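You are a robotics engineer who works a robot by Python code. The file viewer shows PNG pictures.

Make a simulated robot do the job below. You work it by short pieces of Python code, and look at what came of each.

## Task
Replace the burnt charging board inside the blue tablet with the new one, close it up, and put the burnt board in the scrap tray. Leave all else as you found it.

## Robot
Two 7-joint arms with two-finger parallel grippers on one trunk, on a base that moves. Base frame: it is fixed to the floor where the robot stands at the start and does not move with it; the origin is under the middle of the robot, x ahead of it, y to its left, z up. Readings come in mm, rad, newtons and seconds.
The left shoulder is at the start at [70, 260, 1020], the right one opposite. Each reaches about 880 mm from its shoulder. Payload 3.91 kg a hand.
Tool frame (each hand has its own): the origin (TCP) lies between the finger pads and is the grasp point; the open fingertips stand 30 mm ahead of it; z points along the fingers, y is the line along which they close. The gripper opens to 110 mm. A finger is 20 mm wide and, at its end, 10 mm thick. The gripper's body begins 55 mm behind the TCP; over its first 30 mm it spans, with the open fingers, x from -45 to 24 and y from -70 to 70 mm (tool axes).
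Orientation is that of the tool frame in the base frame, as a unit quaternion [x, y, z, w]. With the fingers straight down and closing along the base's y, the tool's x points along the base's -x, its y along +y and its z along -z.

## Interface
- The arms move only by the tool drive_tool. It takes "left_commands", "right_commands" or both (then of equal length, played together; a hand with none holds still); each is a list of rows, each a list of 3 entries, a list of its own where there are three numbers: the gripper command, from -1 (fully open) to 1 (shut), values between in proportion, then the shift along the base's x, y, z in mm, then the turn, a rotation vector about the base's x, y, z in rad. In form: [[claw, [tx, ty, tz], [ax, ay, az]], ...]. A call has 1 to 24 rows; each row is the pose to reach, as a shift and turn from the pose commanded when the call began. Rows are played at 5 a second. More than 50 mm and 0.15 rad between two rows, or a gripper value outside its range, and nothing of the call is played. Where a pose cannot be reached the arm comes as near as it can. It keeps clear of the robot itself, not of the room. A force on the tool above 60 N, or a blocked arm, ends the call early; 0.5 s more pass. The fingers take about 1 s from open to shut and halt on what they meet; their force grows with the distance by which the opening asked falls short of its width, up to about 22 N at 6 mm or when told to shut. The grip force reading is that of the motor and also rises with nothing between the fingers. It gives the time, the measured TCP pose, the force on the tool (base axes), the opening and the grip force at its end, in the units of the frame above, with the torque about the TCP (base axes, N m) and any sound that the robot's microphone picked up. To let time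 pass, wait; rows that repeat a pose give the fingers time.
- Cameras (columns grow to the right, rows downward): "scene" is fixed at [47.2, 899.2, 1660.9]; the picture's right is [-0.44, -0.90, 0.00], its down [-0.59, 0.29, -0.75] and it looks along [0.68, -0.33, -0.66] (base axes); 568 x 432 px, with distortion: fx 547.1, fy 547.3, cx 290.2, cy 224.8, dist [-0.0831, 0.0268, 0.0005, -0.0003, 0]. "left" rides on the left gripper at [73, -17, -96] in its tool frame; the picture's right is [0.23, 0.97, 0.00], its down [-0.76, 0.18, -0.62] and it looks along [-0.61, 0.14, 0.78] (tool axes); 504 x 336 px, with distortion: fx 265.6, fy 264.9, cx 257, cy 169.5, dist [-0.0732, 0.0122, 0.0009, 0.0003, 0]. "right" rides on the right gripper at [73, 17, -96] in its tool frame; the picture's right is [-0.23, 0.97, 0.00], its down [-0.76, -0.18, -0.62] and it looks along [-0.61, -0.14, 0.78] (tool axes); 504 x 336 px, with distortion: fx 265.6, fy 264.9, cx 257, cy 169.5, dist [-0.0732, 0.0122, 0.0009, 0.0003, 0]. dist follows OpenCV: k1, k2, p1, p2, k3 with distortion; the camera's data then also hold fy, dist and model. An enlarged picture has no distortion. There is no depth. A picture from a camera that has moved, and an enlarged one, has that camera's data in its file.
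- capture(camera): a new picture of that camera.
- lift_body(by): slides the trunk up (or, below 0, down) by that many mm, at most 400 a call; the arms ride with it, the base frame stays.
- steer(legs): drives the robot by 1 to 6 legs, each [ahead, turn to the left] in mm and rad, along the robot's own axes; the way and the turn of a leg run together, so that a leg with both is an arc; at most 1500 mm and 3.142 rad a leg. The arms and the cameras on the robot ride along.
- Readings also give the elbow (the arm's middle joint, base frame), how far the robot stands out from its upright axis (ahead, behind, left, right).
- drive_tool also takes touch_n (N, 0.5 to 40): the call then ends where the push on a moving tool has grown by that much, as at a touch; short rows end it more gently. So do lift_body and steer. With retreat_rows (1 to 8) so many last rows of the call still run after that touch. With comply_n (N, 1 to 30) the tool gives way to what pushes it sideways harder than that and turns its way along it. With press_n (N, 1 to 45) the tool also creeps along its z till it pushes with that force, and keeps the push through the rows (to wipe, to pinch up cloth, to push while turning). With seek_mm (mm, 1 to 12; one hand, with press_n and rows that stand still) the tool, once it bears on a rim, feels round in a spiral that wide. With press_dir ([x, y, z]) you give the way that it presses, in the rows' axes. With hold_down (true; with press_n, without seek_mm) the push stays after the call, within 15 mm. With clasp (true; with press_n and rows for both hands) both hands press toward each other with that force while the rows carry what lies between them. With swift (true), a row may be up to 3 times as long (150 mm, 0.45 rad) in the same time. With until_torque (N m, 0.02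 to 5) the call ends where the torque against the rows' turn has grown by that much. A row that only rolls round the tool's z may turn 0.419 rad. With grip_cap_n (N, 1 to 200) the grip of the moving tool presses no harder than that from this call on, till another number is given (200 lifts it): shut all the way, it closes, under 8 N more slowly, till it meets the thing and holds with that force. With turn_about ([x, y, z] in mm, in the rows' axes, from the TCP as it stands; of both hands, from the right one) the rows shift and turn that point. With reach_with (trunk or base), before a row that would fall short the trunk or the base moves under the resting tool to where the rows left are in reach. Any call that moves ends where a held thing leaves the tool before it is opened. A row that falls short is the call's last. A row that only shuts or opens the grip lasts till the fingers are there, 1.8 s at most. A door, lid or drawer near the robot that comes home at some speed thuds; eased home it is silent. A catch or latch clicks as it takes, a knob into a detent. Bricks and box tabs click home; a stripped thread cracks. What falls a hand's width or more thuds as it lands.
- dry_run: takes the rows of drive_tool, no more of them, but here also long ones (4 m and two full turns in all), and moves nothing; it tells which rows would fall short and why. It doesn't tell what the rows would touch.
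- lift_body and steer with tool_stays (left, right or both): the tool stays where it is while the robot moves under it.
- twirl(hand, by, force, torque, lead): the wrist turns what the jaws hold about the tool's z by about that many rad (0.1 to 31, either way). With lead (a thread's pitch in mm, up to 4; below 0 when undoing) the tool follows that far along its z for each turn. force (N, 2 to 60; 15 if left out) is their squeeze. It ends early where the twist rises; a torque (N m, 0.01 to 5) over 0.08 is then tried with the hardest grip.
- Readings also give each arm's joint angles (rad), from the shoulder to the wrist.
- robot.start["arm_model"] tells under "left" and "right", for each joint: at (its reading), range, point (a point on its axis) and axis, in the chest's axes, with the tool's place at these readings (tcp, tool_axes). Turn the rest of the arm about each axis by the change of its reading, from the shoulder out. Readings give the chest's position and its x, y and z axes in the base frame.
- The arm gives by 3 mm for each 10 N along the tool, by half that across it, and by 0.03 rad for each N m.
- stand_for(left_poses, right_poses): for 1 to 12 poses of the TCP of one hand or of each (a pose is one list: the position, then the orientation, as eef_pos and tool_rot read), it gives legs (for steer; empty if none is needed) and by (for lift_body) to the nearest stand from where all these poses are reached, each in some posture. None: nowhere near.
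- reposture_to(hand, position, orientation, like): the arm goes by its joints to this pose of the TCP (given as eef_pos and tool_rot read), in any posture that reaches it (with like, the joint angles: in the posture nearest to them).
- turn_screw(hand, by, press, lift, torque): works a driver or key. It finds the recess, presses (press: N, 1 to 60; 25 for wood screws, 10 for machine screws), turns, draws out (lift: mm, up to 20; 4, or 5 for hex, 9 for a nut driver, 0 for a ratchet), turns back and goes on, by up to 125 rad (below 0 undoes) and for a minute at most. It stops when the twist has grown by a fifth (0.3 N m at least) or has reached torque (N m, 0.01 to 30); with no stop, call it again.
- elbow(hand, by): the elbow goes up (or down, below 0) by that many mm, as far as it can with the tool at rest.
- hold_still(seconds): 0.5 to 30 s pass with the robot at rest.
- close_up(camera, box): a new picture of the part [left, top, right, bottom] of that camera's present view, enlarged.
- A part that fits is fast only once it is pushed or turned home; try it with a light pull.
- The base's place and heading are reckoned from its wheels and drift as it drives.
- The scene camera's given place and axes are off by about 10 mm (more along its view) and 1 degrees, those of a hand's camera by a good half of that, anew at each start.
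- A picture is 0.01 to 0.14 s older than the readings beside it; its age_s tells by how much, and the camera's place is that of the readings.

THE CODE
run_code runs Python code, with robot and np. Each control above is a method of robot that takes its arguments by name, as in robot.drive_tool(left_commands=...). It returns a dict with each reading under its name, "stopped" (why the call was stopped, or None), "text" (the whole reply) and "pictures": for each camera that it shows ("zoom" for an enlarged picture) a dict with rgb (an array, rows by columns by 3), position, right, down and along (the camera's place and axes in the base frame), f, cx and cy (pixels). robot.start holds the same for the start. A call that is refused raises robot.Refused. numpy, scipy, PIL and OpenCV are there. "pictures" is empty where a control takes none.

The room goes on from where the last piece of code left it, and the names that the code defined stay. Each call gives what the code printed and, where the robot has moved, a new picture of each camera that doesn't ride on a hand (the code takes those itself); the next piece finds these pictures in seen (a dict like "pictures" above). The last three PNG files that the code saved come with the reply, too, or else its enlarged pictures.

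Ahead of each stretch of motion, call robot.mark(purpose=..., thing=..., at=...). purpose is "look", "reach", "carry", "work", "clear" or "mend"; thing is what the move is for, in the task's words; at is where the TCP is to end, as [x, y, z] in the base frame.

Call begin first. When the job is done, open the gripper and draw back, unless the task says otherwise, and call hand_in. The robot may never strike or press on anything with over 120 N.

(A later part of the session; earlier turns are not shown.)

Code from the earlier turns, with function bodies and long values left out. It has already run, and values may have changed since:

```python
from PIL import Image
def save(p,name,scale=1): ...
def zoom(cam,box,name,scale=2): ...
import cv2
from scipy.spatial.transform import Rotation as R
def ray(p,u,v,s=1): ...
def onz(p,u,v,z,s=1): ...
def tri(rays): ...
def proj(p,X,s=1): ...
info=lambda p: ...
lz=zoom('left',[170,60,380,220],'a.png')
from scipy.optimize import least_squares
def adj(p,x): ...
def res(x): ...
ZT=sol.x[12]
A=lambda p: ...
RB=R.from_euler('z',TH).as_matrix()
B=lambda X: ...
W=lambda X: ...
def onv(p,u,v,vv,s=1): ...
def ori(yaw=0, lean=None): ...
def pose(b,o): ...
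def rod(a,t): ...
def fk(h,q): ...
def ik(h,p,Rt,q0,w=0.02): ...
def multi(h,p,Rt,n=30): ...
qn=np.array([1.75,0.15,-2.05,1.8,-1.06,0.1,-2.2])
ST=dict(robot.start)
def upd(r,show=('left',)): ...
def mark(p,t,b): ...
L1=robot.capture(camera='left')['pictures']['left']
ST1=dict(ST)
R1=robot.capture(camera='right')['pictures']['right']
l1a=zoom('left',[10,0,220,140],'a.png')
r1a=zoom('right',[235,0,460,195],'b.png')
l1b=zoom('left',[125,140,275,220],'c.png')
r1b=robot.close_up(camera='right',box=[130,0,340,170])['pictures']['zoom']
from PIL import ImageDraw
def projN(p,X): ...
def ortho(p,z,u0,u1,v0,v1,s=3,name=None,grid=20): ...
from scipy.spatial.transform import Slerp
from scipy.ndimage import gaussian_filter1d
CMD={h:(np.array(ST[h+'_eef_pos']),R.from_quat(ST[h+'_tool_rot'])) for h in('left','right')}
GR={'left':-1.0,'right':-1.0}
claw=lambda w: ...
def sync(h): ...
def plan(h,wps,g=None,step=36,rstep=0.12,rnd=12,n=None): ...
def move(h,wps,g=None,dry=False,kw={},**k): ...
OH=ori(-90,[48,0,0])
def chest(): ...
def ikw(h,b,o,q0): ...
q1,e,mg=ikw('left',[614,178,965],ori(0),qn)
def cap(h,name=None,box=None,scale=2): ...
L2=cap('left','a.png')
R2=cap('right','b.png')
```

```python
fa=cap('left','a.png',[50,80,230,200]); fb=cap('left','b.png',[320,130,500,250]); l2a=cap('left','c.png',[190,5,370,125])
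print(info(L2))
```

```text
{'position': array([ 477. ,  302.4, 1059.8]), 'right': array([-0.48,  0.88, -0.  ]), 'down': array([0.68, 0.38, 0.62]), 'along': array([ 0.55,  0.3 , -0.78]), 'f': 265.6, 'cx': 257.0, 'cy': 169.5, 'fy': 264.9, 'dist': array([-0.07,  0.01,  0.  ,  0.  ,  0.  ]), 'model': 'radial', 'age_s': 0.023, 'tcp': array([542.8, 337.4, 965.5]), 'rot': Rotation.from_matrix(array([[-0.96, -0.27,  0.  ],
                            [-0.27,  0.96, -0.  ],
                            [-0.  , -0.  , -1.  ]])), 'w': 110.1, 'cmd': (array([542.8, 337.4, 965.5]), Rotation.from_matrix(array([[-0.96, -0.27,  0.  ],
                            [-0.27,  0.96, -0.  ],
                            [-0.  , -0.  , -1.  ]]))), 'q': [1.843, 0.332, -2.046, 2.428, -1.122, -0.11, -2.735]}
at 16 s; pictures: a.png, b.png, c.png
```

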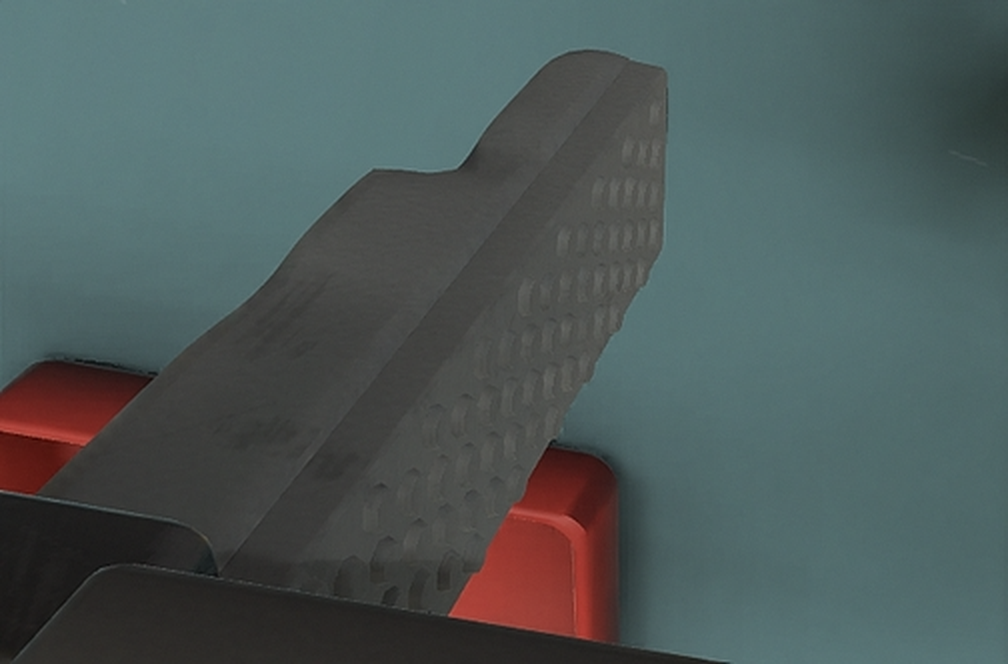

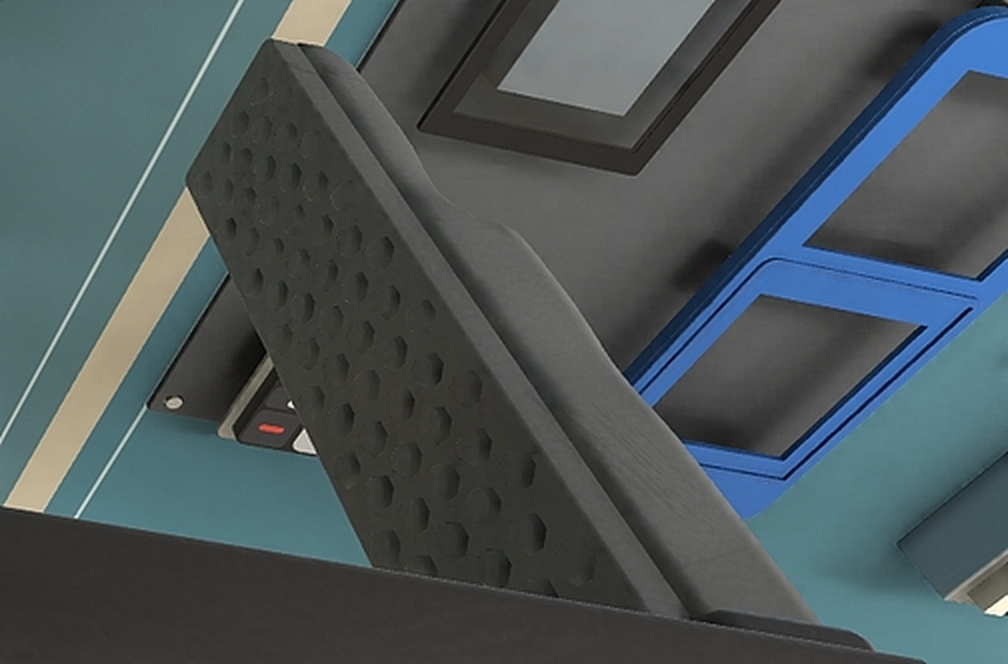

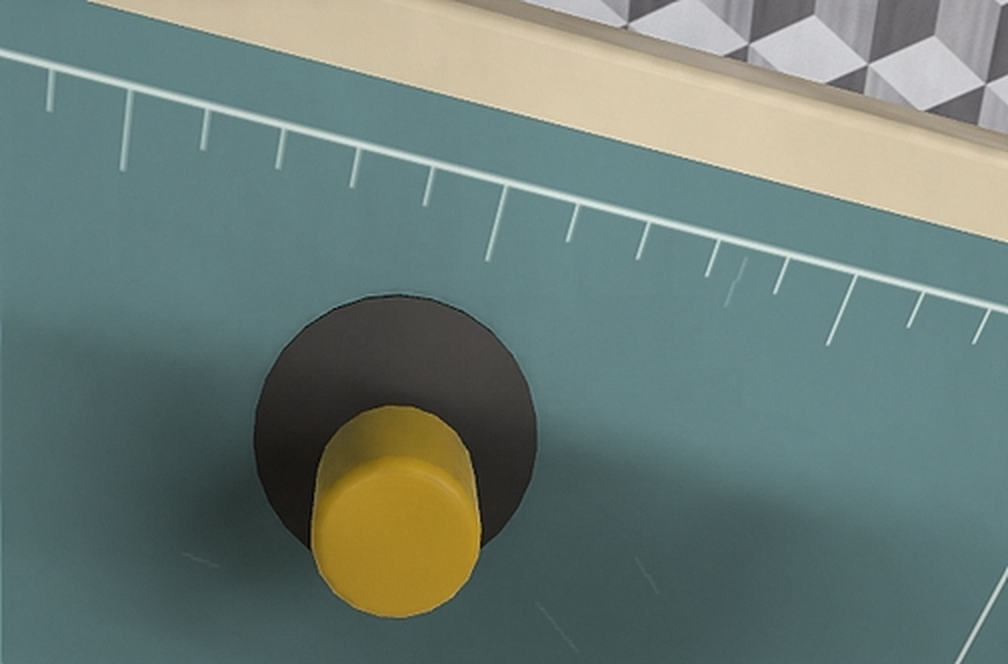

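```python
def mount(p):
    Rt=p['rot'].as_matrix(); return Rt.T@(p['position']-p['tcp']),Rt.T@np.stack([p['right'],p['down'],p['along']],1)
print(mount(L2),mount(R2))
MN={'left':mount(L2),'right':mount(R2)}
for p in(L1,l1a,l1b): p['tcp']=np.array(ST1['left_eef_pos']);p['rot']=R.from_quat(ST1['left_tool_rot'])
for p in(R1,r1a,r1b): p['tcp']=np.array(ST1['right_eef_pos']);p['rot']=R.from_quat(ST1['right_tool_rot'])
print(mount(L1))
XM={'left':np.zeros(6),'right':np.zeros(6)}
def tcam(p,x=None,h='left'):
    x=XM[h] if x is None else x; t,M=MN[h]; M=R.from_rotvec(x[3:6]).as_matrix()@M
    q=dict(p);q['position']=t+x[:3];q['right'],q['down'],q['along']=M.T;return q
def wcam(p,x=None,h='left',d=None,cmd=False):
    q=tcam(p,x,h);t,o=p['cmd'] if cmd else (p['tcp'],p['rot'])
    if d is not None: t=t+d[:3];o=R.from_rotvec(d[3:6])*o
    Rt=o.as_matrix();q['position']=t+Rt@q['position']
    for k in('right','down','along'):q[k]=Rt@q[k]
    return q
FC=[(fa,(668,66),1,-1),(fa,(662,252),-1,-1),(fb,(268,40),1,1),(fb,(186,184),-1,1)]
for p,uv,sx,sy in FC: print(onz(tcam(p),*uv,30,2))
for z in(850,855,860):
    P=[B(onz(l2a,*q,z,2)) for q in[(130,88),(507,184),(858,273)]];print(z,P,np.linalg.norm(np.diff(P,axis=0),axis=1))
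print(tri([ray(fb,174,403,2),ray(l1a,747,76,2)]))
def res(x):
    o=[]
    for p,uv,sx,sy in FC: o+=list((onz(tcam(p,x),*uv,30,2)[:2]-[sx*x[7],sy*x[8]])/0.25)
    P=np.array([onz(wcam(l2a,x),*q,x[6],2) for q in[(130,88),(507,184),(858,273)]]);o+=list((np.linalg.norm(np.diff(P,axis=0),axis=1)-50)/0.15)
    o+=list((onz(wcam(fb,x),174,403,x[6]+1.5,2)-onz(wcam(l1a,x),747,76,x[6]+1.5,2))[:2]/1.5)
    o+=[(x[7]-10)/1,(x[8]-55)/0.3]+list(x[:3]/4)+list(x[3:6]/0.008)
    return np.array(o)
s=least_squares(res,np.r_[np.zeros(6),857,10,55]);print(s.x[:3],np.degrees(s.x[3:6]),s.x[6:],s.cost,s.fun)
XM['left']=s.x[:6];ZT=s.x[6]
def circ(P):
    P=np.array(P)[:,:2];A_=np.c_[2*P,np.ones(len(P))];c=np.linalg.lstsq(A_,(P**2).sum(1),rcond=None)[0];return c[:2],np.sqrt(c[2]+c[:2]@c[:2])
cc,rr=circ([B(onz(wcam(l2a),*q,ZT,2)) for q in[(254,432),(398,294),(538,436),(297,335),(498,335),(300,540),(500,532)]]);print(cc,rr)
for hh in(30,34,38,42): print(hh,circ([B(onz(wcam(l2a),*q,ZT+hh,2)) for q in[(312,540),(481,540),(396,618),(338,594),(455,594)]]))
for hh in(8,12,16): print(hh,circ([B(onz(wcam(l2a),*q,ZT+hh,2)) for q in[(324,455),(397,405),(468,455)]]))
```

```text
(array([ 72.45, -16.22, -94.53]), array([[ 0.23, -0.76, -0.61],
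       [ 0.97,  0.18,  0.14],
       [ 0.  , -0.62,  0.78]])) (array([ 72.45,  15.73, -96.1 ]), array([[-0.23, -0.76, -0.61],
       [ 0.97, -0.18, -0.14],
       [-0.  , -0.62,  0.78]]))
(array([ 72.75, -16.95, -95.06]), array([[ 0.23, -0.76, -0.61],
       [ 0.97,  0.18,  0.14],
       [-0.  , -0.63,  0.78]]))
[ 15.36 -48.14  30.  ]
[ -4.32 -48.37  30.  ]
[13.98 61.42 30.  ]
[-5.43 61.61 30.  ]
850 [array([578.48, 135.81, 850.  ]), array([578.26, 187.67, 850.  ]), array([577.99, 239.63, 850.  ])] [51.86 51.96]
855 [array([577.59, 136.43, 855.  ]), array([577.37, 187.06, 855.  ]), array([577.11, 237.78, 855.  ])] [50.63 50.72]
860 [array([576.69, 137.05, 860.  ]), array([576.49, 186.44, 860.  ]), array([576.23, 235.92, 860.  ])] [49.39 49.48]
(array([610.  , 494.54, 858.64]), [0.4790965261128382, 0.47909652611275194])
[-5.12 -6.64 -0.6 ] [ 0.23  0.11 -0.46] [858.14   9.8   55.01] 3.8022720678191506 [ 0.62  0.14 -0.05 -0.1  -0.61 -0.61  0.11  0.68 -0.06 -0.1  -0.17  0.4  -0.2   0.04 -1.28 -1.66 -0.15  0.49  0.25 -1.  ]
[618.78 173.72] 21.095525416492134
30 (array([620.51, 174.13]), np.float64(11.125204500576213))
34 (array([618.79, 173.69]), np.float64(10.866922899425013))
38 (array([617.06, 173.25]), np.float64(10.608641298325287))
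42 (array([615.34, 172.81]), np.float64(10.350359697188097))
8 (array([621.2 , 174.25]), np.float64(11.009458290351317))
12 (array([619.66, 173.86]), np.float64(10.782804661397313))
16 (array([618.11, 173.47]), np.float64(10.556151032428435))
at 16 s; pictures: none, as the robot has not moved
```

```python
def tiles(h): return [cap(h,None,[x,y,x+180,y+120]) for y in(0,105) for x in(0,162,324)]
T2=tiles('left'); TR2=tiles('right')
CUP=np.array([618.8,173.7,900.0])
move('left',[(CUP,ori(0))],g=claw(42),step=25)
T3=tiles('left'); l3=cap('left','a.png',[175,50,355,170])
def grip(h,g,n=2,**kw):
    r=upd(robot.drive_tool(**{h+'_commands':[[float(g),[0,0,0],[0,0,0]]]*n},**kw),(h,));GR[h]=g;return r
cap('scene','b.png',[395,250,485,330])
```

```text
t 17.5 stopped: None
  left [619.13 174.02 900.6 ] rot [ 0.27  0.31 -0.21] F [0.22 0.04 0.4 ] T [-0.01  0.    0.  ] w 42.4 g 0.1 q [1.67, 0.305, -2.105, 2.3, -1.122, -0.246, -2.833]
   {"left joints allow a turn about the tool's z of": [0.175, -5.76]}
at 18 s; pictures: scene, a.png, b.png
```

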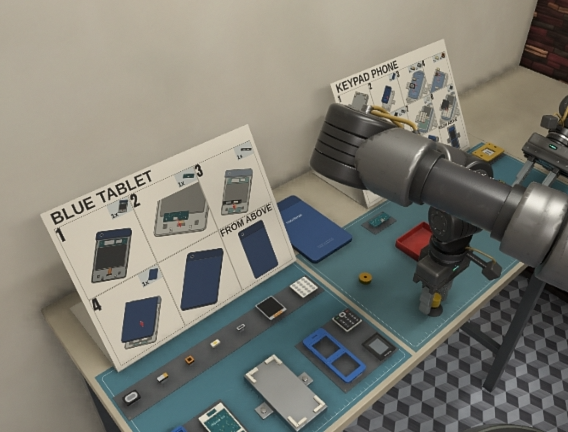

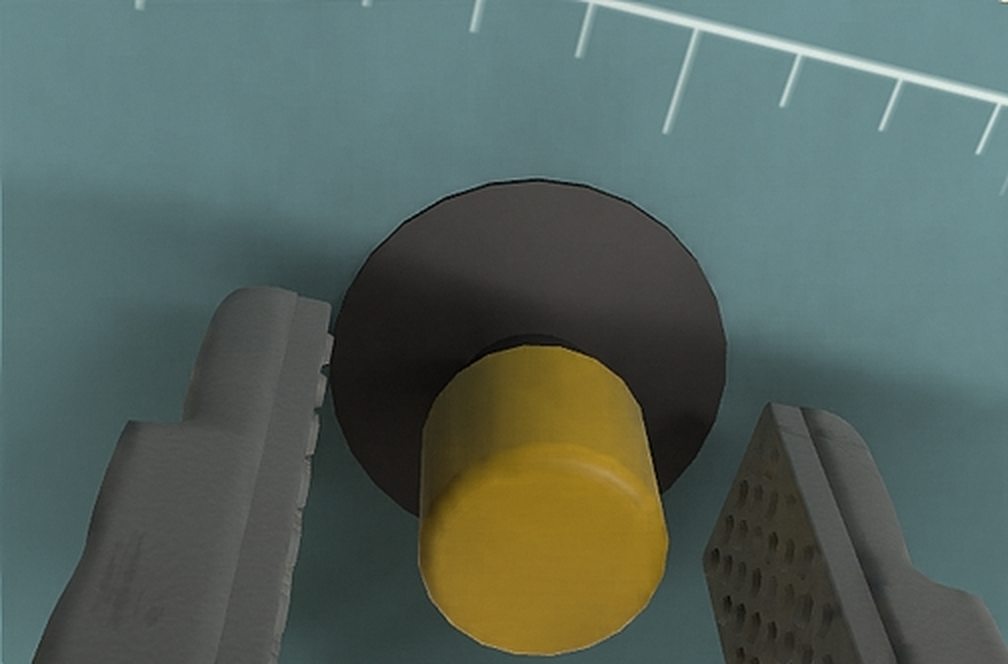

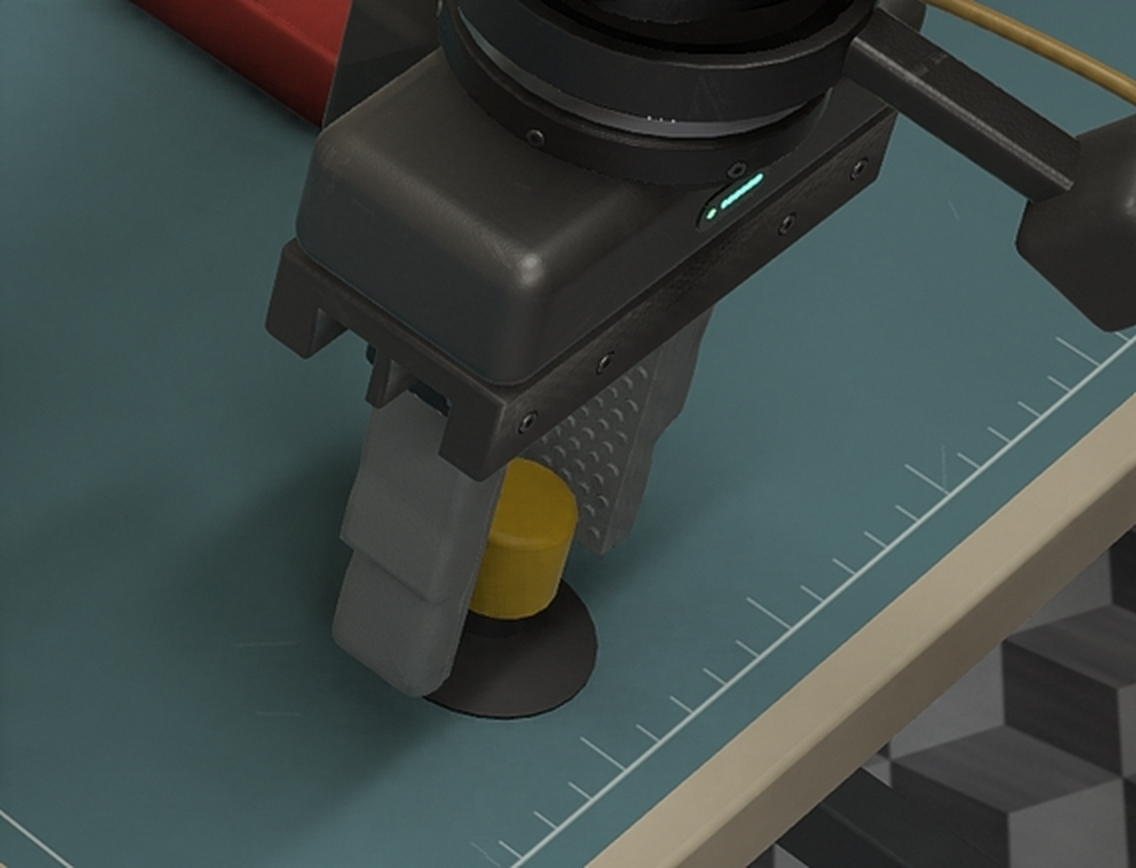

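```python
print(circ([onz(tcam(l3),*q,42.3,2) for q in[(331,360),(540,179),(727,355),(400,222),(665,230),(375,478),(695,455)]]))
print(onz(tcam(l3),331,302,30,2),onz(tcam(l3),769,403,30,2),onz(tcam(l3),703,566,30,2))
print('tablet',[B(onz(wcam(l1a),*q,ZT+11,2)) for q in[(394,325),(437,610),(420,309),(635,364),(661,420)]],'card',B(onz(wcam(l1a),185,354,ZT,2)))
grip('left',1)
mark('carry','suction cup',[958,212,911])
wp=[(CUP+[0,0,35],ori(0)),([880,205,950],ori(90)),([958,212,938],ori(90))]
move('left',wp,dry=True)
move('left',wp)
L4=cap('left','a.png');T4=tiles('left')
cap('scene','b.png',[240,100,400,280])
```

```text
(array([ 0.99, -0.04]), np.float64(20.921176510825912))
[  9.86 -21.87  30.  ] [ 9.67 21.62 30.  ] [-10.11  21.86  30.  ]
tablet [array([866.39, 152.14, 869.14]), array([1020.97,  154.08,  869.14]), array([855.6 , 164.68, 869.14]), array([855.07, 259.95, 869.14]), array([879.58, 271.91, 869.14])] card [912.51  46.98 858.14]
t 18.5 stopped: None
  left [618.8  174.32 900.6 ] rot [ 0.26  0.2  -0.21] F [0.36 0.52 0.3 ] T [-0.05 -0.04  0.  ] w 20.7 g 22.6 q [1.67, 0.307, -2.107, 2.302, -1.122, -0.248, -2.831]
   {'left_mean force': [-0.14, 0.01, 0.23], 'right_mean force': [-0.18, 0.11, 0.29], "left joints allow a turn about the tool's z of": [0.175, -5.76]}
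19 every row is in reach
t 22.8 stopped: None
  left [957.55 213.69 937.1 ] rot [-0.02 -0.13 89.96] F [ 0.7  -0.82  0.3 ] T [-0.   -0.01 -0.04] w 20.7 g 21.9 q [1.611, -0.033, -2.342, 0.541, -1.145, 0.665, -2.463]
   {"left joints allow a turn about the tool's z of": [0.873, -5.585]}
at 23 s; pictures: scene, a.png, b.png
```

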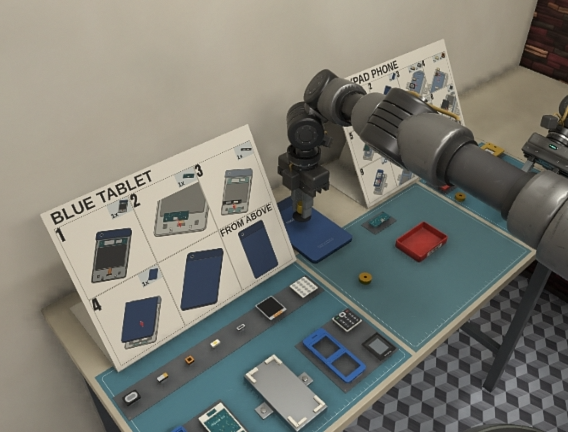

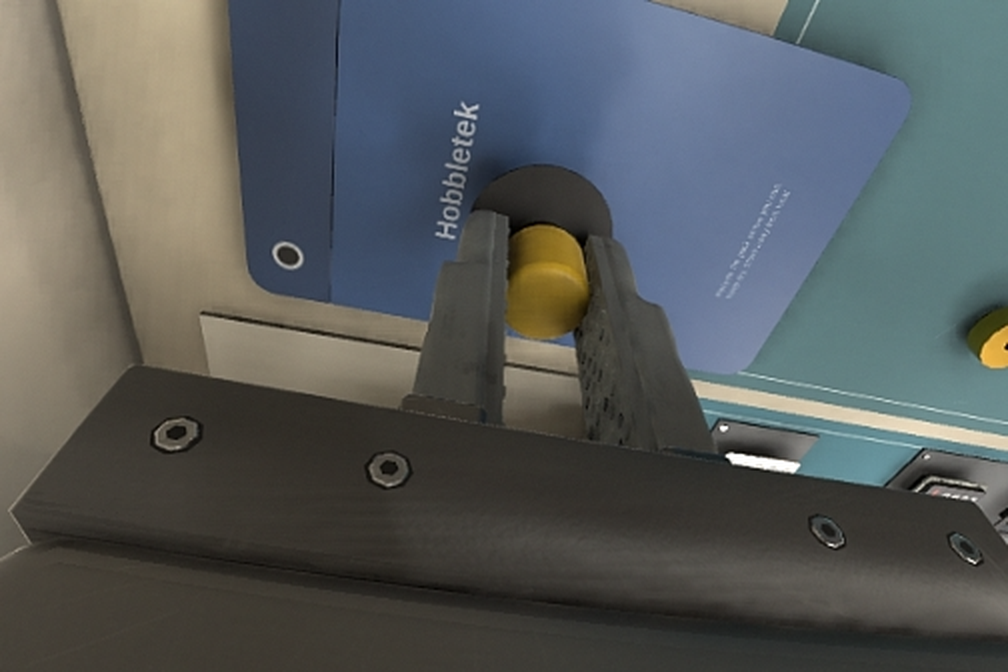

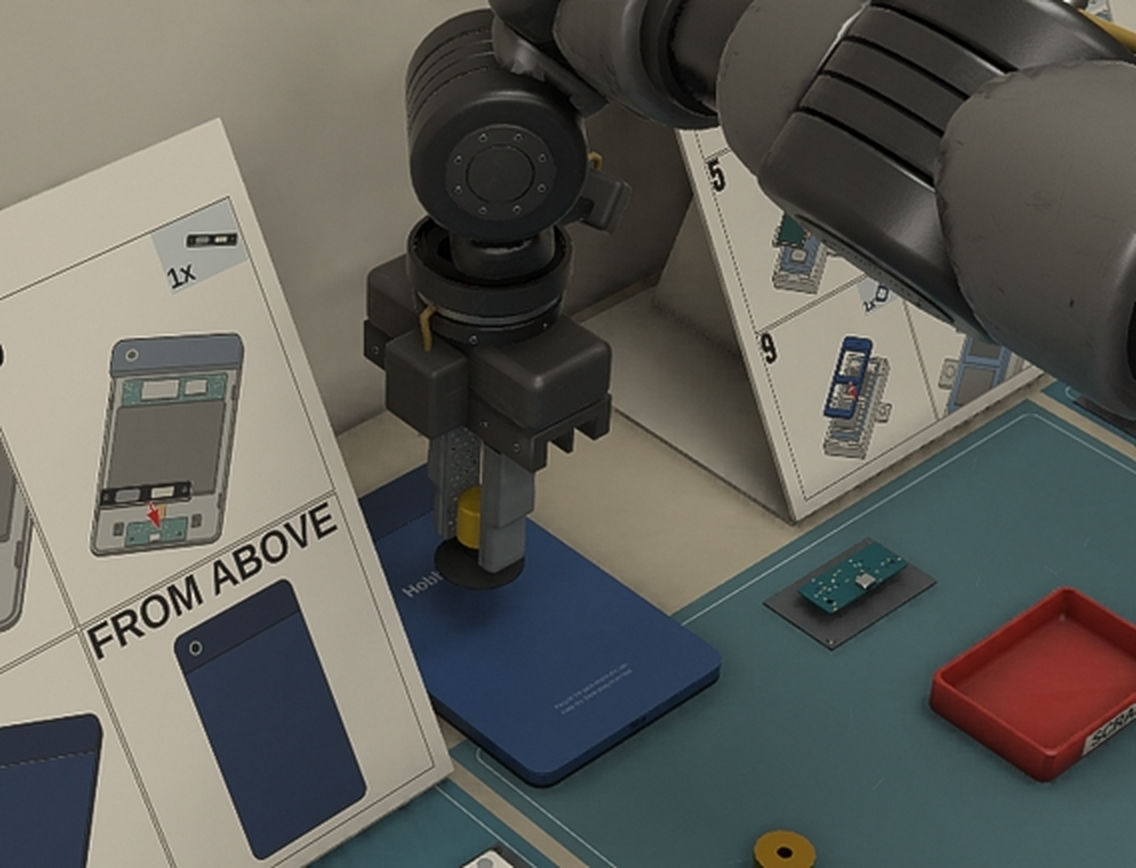

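```python
def mosaic(T,z,u0,u1,v0,v1,s=3,name=None,grid=20,h='left',x=None,camf=None):
    U,V=np.meshgrid(u1-np.arange(int((u1-u0)*s))/s,v1-np.arange(int((v1-v0)*s))/s,indexing='ij')
    X=np.stack([U,V,np.full_like(U,z)],-1)@RB.T
    out=np.zeros(U.shape+(3,),np.uint8);best=np.zeros(U.shape)
    for p in T:
        q=camf(p) if camf else wcam(p,x,h);a,b=projN(q,X);H,Wd=p['rgb'].shape[:2]
        m=np.minimum(np.minimum(a,Wd-1-a),np.minimum(b,H-1-b))
        im=cv2.remap(p['rgb'],a.astype('f4'),b.astype('f4'),cv2.INTER_CUBIC);k=m>best;out[k]=im[k];best[k]=m[k]
    if name:
        I=Image.fromarray(out);D=ImageDraw.Draw(I,'RGBA')
        for u in np.arange(np.ceil(u0/grid)*grid,u1,grid): D.line([(0,(u1-u)*s),(I.width,(u1-u)*s)],fill=(255,255,0,60));D.text((2,(u1-u)*s),f'{u:.0f}',fill=(255,255,0,255))
        for v in np.arange(np.ceil(v0/grid)*grid,v1,grid): D.line([((v1-v)*s,0),((v1-v)*s,I.height)],fill=(255,255,0,60));D.text(((v1-v)*s+2,2),f'{v:.0f}',fill=(255,255,0,255))
        I.save(name)
    return out
_=mosaic(T4,ZT+11,820,1120,120,340,3,'a.png')
```

```text
at 23 s; pictures: a.png
```

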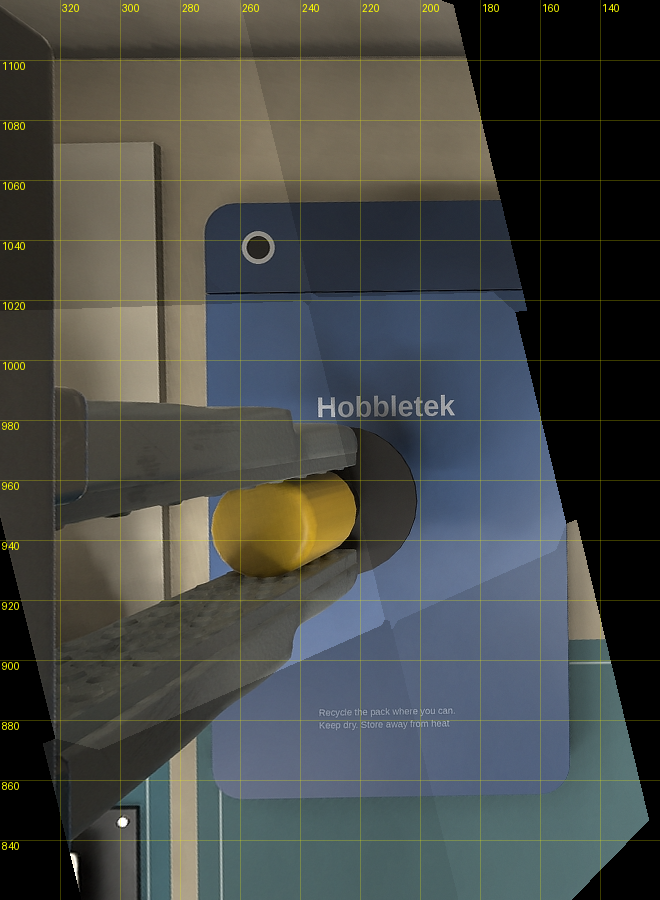

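```python
TAB0=np.array([954.5,210.0])
mark('work','suction cup onto the tablet cover',[*TAB0,910])
move('left',[([*TAB0,922],ori(90)),([*TAB0,903],None)],step=4,rnd=2,kw=dict(touch_n=4))
r=upd(robot.drive_tool(left_commands=[[1,[0,0,0],[0,0,0]]]*5,press_n=15)); sync('left'); print(r['text'])
L5=cap('left','a.png');T5=tiles('left')
cap('scene','b.png',[275,185,365,270])
```

```text
t 25.3 stopped: stopped in row 10 (left hand): the force on the tool changed by as much as was asked; the commanded pose now lies on the row's line, as far along as the tool got
  left [954.09 209.89 910.  ] rot [ 0.13 -0.02 89.96] F [-0.78 -0.2   0.2 ] T [-0.    0.02  0.02] w 20.7 g 21.8 q [1.566, -0.038, -2.34, 0.534, -1.108, 0.642, -2.442]
   {"left joints allow a turn about the tool's z of": [0.873, -5.585], 'stopped in row 10 (left hand)': "the force on the tool changed by as much as was asked; the commanded pose now lies on the row's line, as far along as the tool got"}
t 26.4 stopped: None
  left [954.11 209.98 910.  ] rot [-0.16 -0.23 90.12] F [-2.32 -0.49 15.5 ] T [-0.03  0.12 -0.04] w 20.7 g 21.5 q [1.56, -0.047, -2.361, 0.515, -1.098, 0.661, -2.44]
   {'left_mean force': [-2.03, -1.25, 11.39], 'right_mean force': [-0.08, 0.04, 0.07], "left joints allow a turn about the tool's z of": [0.873, -5.585]}
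t: 26.4
left_eef_pos: [861.5, 460.7, 910.0]
left_tool_rot: [0.798, -0.603, 0.001, -0.002]
left_ft_force: [-2.1, -1.1, 15.5]
left_mean force: [-2.03, -1.25, 11.39]
left_ft_torque: [-0.06, 0.11, -0.04]
left_width: 20.7
left_grasp_force: 21.5
left_joint angles: [1.56, -0.047, -2.361, 0.515, -1.098, 0.661, -2.44]
left_elbow: [620.0, 420.1, 1228.2]
right_eef_pos: [657.2, 19.3, 990.6]
right_tool_rot: [0.553, 0.727, 0.246, -0.324]
right_ft_force: [-0.1, -0.2, -0.9]
right_mean force: [-0.08, 0.04, 0.07]
right_ft_torque: [-0.01, 0.0, 0.0]
right_width: 40.1
right_grasp_force: 0.1
right_joint angles: [1.326, 1.107, -1.614, 2.363, -0.674, 0.037, -1.962]
right_elbow: [680.5, -400.4, 1204.2]
left joints allow a turn about the tool's z of: [0.873, -5.585]
trunk travel left (down, up): [-761.0, 179.0]
robot x, y, heading: [257.2, 83.4, 0.31]
stands out: [747.0, 284.0, 325.0, 651.0]
chest position: [255.7, 76.8, 1251.6]
chest axes: [[0.9543, 0.2987, 0.0021], [-0.2987, 0.9543, 0.0008], [-0.0018, -0.0014, 1.0]]
at 26 s; pictures: scene, a.png, b.png
```

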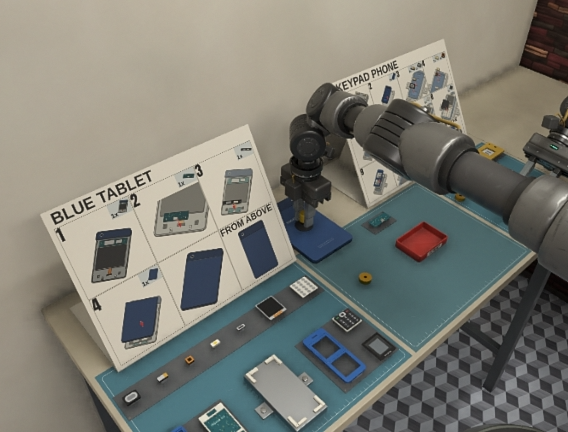

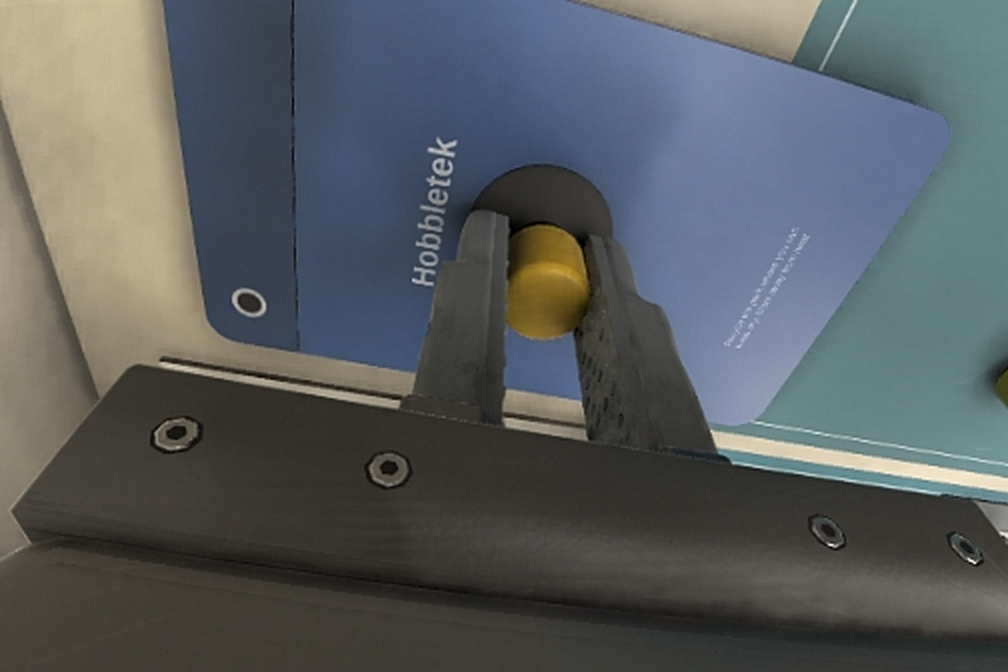

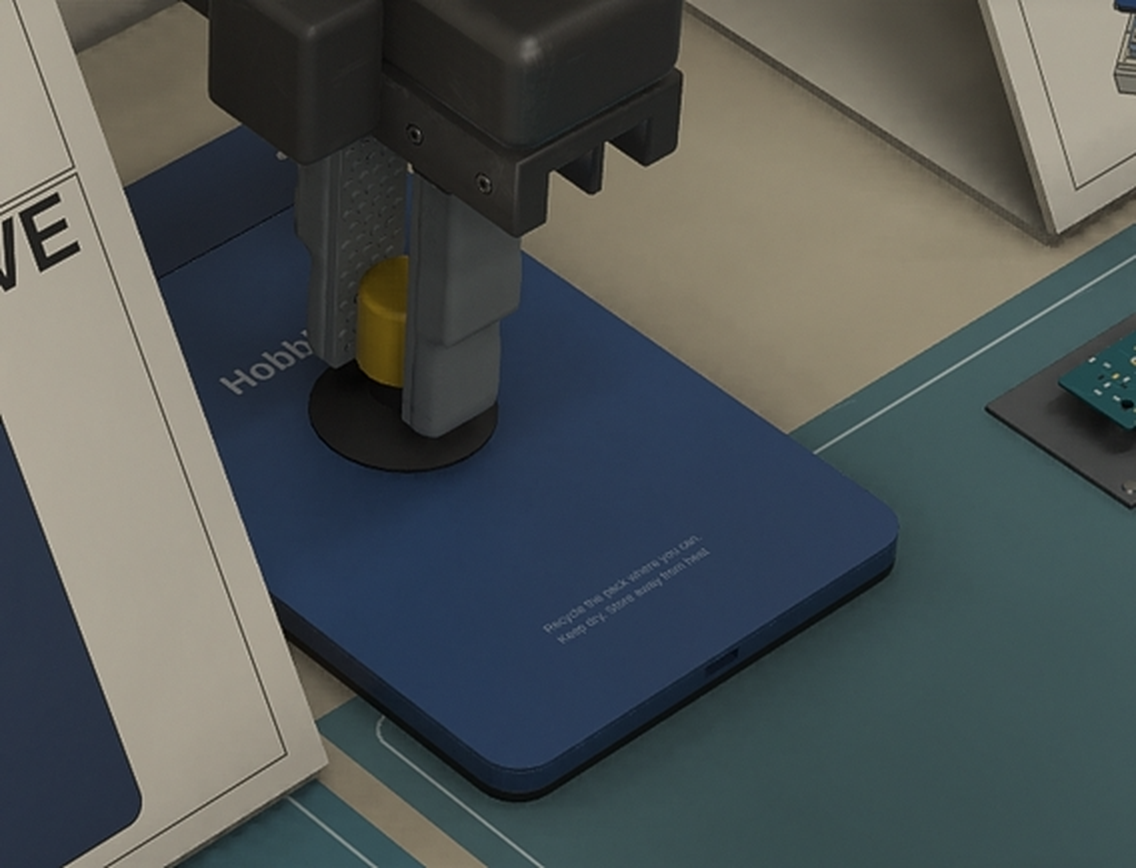

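```python
def rel(h,ds,g=None,**kw):
    g=GR[h] if g is None else g
    rows=[[float(g),[float(a) for a in W(d[:3])],[float(a) for a in (W(np.radians(d[3:6])) if len(d)>3 else (0,0,0))]] for d in ds]
    r=upd(robot.drive_tool(**{h+'_commands':rows},**kw),(h,));GR[h]=g
    if r['stopped'] or 'press_n' in kw or 'comply_n' in kw: sync(h)
    else: CMD[h]=(CMD[h][0]+rows[-1][1],R.from_rotvec(rows[-1][2])*CMD[h][1])
    return r
mark('work','tablet cover',[*TAB0,915])
r=rel('left',[[0,0,z] for z in(2,4,6,8,9.5,10.5,10.5,10.5)])
L6=cap('left','a.png')
cap('scene','b.png',[275,185,365,270])
```

```text
t 28.1 stopped: None
  left [955.09 210.85 912.9 ] rot [ 0.13 -0.02 89.96] F [ 0.07  0.6  -3.4 ] T [0.   0.01 0.  ] w 20.7 g 21.8 q [1.571, -0.038, -2.349, 0.534, -1.107, 0.651, -2.438]
   {'left_mean force': [0.12, -0.12, -3.23], 'right_mean force': [0.1, 0.13, -0.37], "left joints allow a turn about the tool's z of": [0.873, -5.585]}
at 28 s; pictures: scene, a.png, b.png
```

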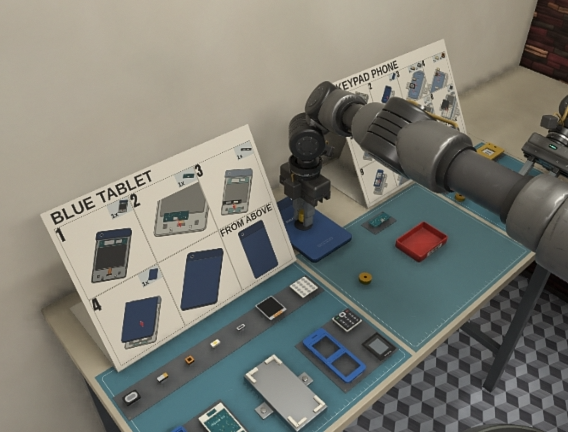

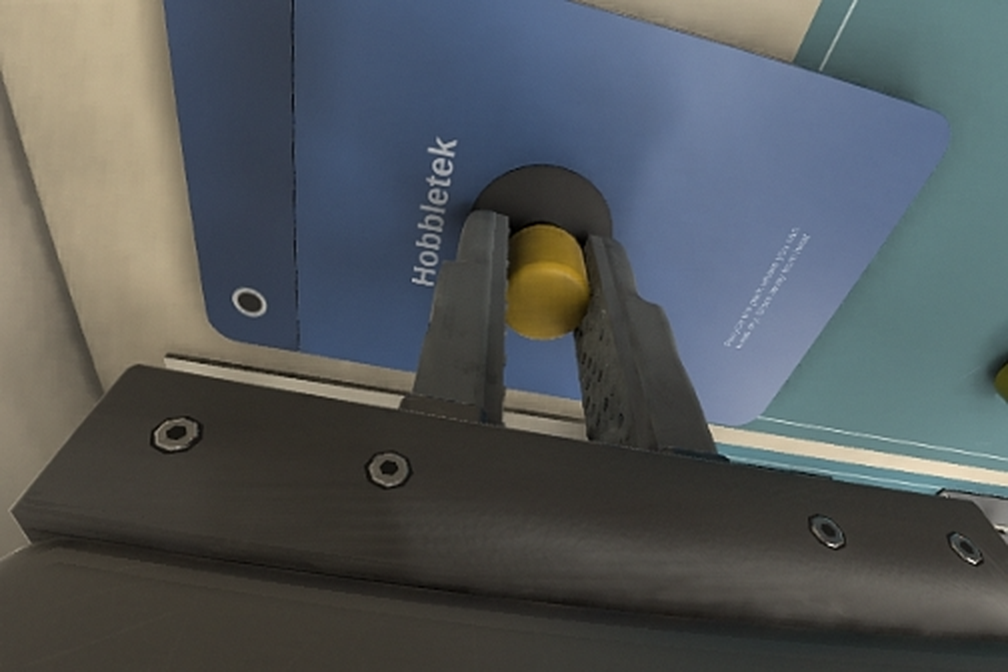

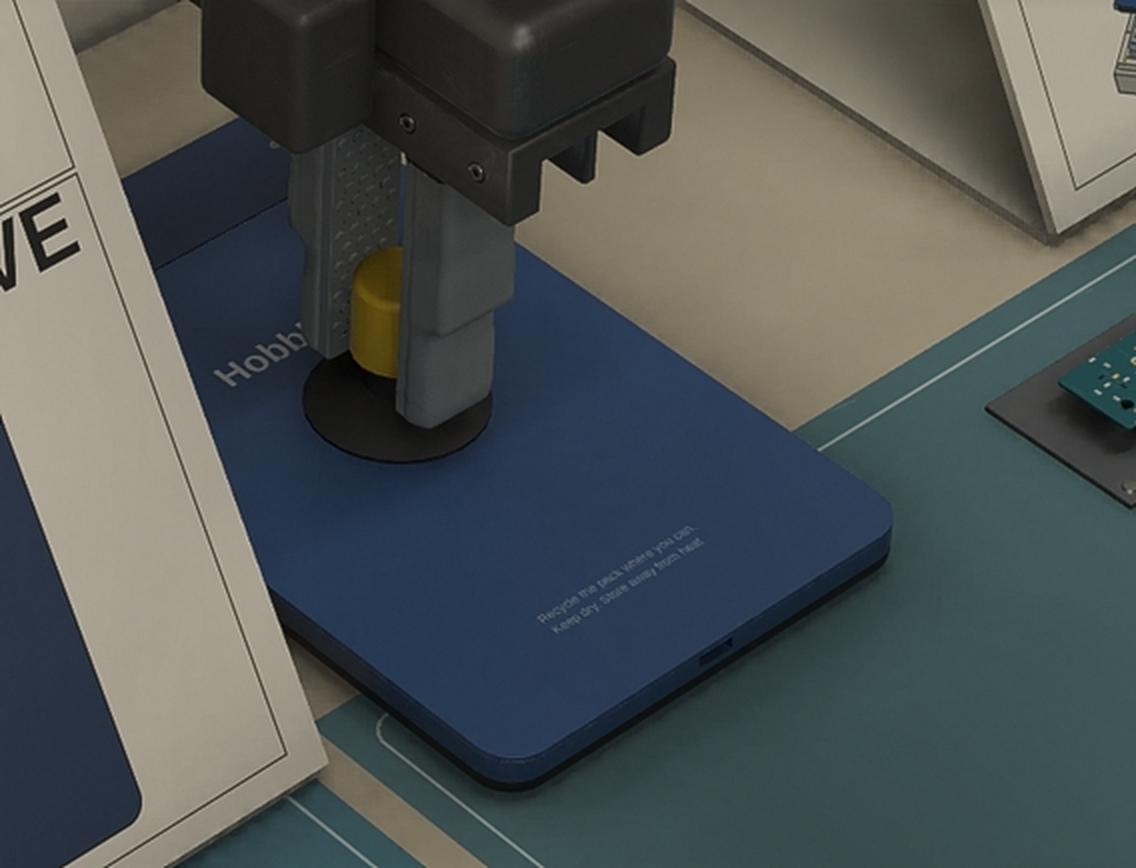

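```python
CMD['left']=(W([954.5,210.3,914]),ori(90))
WK=np.array([641.0,0.0])
mark('carry','blue tablet',[*WK,910])
wp=[([950,207,942],ori(90)),([810,180,944],ori(90)),([*WK,942],ori(0))]
rows,_,_=plan('left',wp,step=24,rstep=0.125,rnd=8);print(len(rows))
move('left',wp,step=24,rstep=0.125,rnd=8,dry=True)
move('left',wp,step=24,rstep=0.125,rnd=8)
L7=cap('left','a.png');T7=tiles('left')
cap('scene','b.png',[380,190,540,330])
```

```text
22
22 every row is in reach
t 33.0 stopped: None
  left [641.59  -0.81 941.1 ] rot [0.08 0.57 0.26] F [ 0.4  0.3 -2.9] T [ 0.01 -0.04 -0.02] w 20.7 g 22.2 q [1.761, -0.12, -1.958, 1.957, -1.121, 0.035, -2.693]
   {"left joints allow a turn about the tool's z of": [0.349, -5.76]}
at 33 s; pictures: scene, a.png, b.png
```

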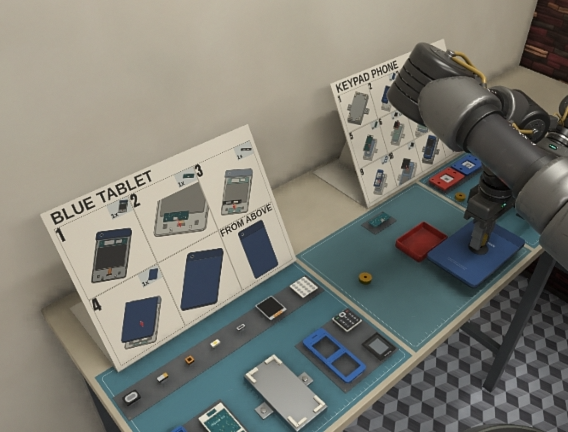

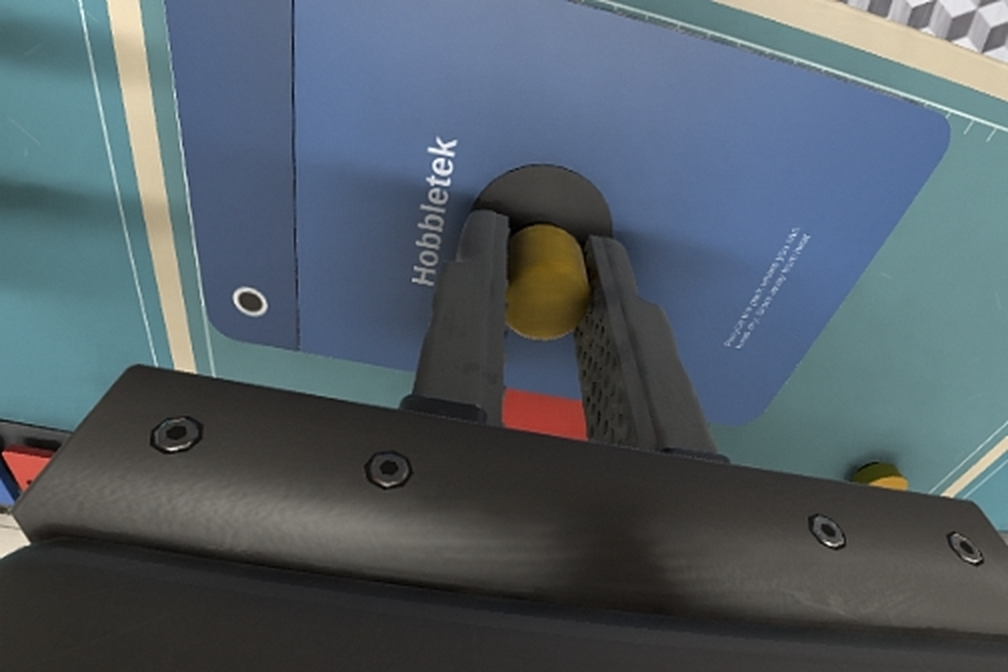

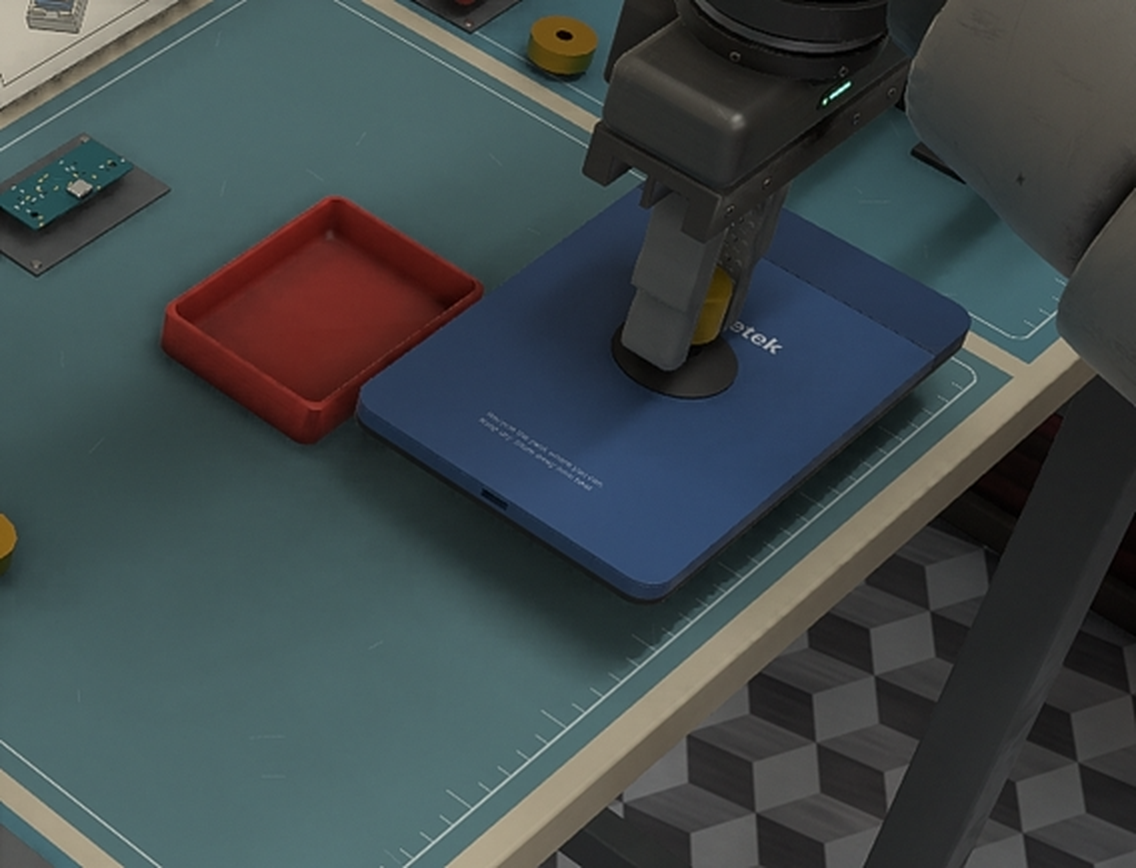

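```python
move('left',[([*WK,917],ori(0)),([*WK,910],None)],step=7,rnd=0)
mark('reach','blue tablet (fixed camera strip)',[641,-92,895.5])
wp=[([641,-92,905],OH)]
move('right',wp,dry=True)
move('right',wp,step=28)
L8=cap('left','a.png');T8=tiles('left')
R8=cap('right','b.png');TR8=tiles('right')
cap('scene','c.png',[420,150,568,290])
```

```text
t 34.5 stopped: None
  left [642.27  -1.   911.  ] rot [-0.07  0.36  0.15] F [0.62 0.35 1.2 ] T [0.02 0.01 0.  ] w 20.7 g 21.6 q [1.696, -0.136, -2.005, 1.915, -1.101, -0.023, -2.723]
   {"left joints allow a turn about the tool's z of": [0.349, -5.76]}
6 every row is in reach
t 36.1 stopped: None
  right [639.85 -90.39 904.4 ] rot [ 37.45  37.51 -84.45] F [ 0.83 -0.75  0.9 ] T [ 0.    0.01 -0.01] w 40.1 g 0.1 q [1.11, 0.869, -1.658, 2.215, -0.565, -0.171, -2.087]
   {"right joints allow a turn about the tool's z of": [5.061, -0.873]}
at 36 s; pictures: scene, a.png, b.png, c.png
```

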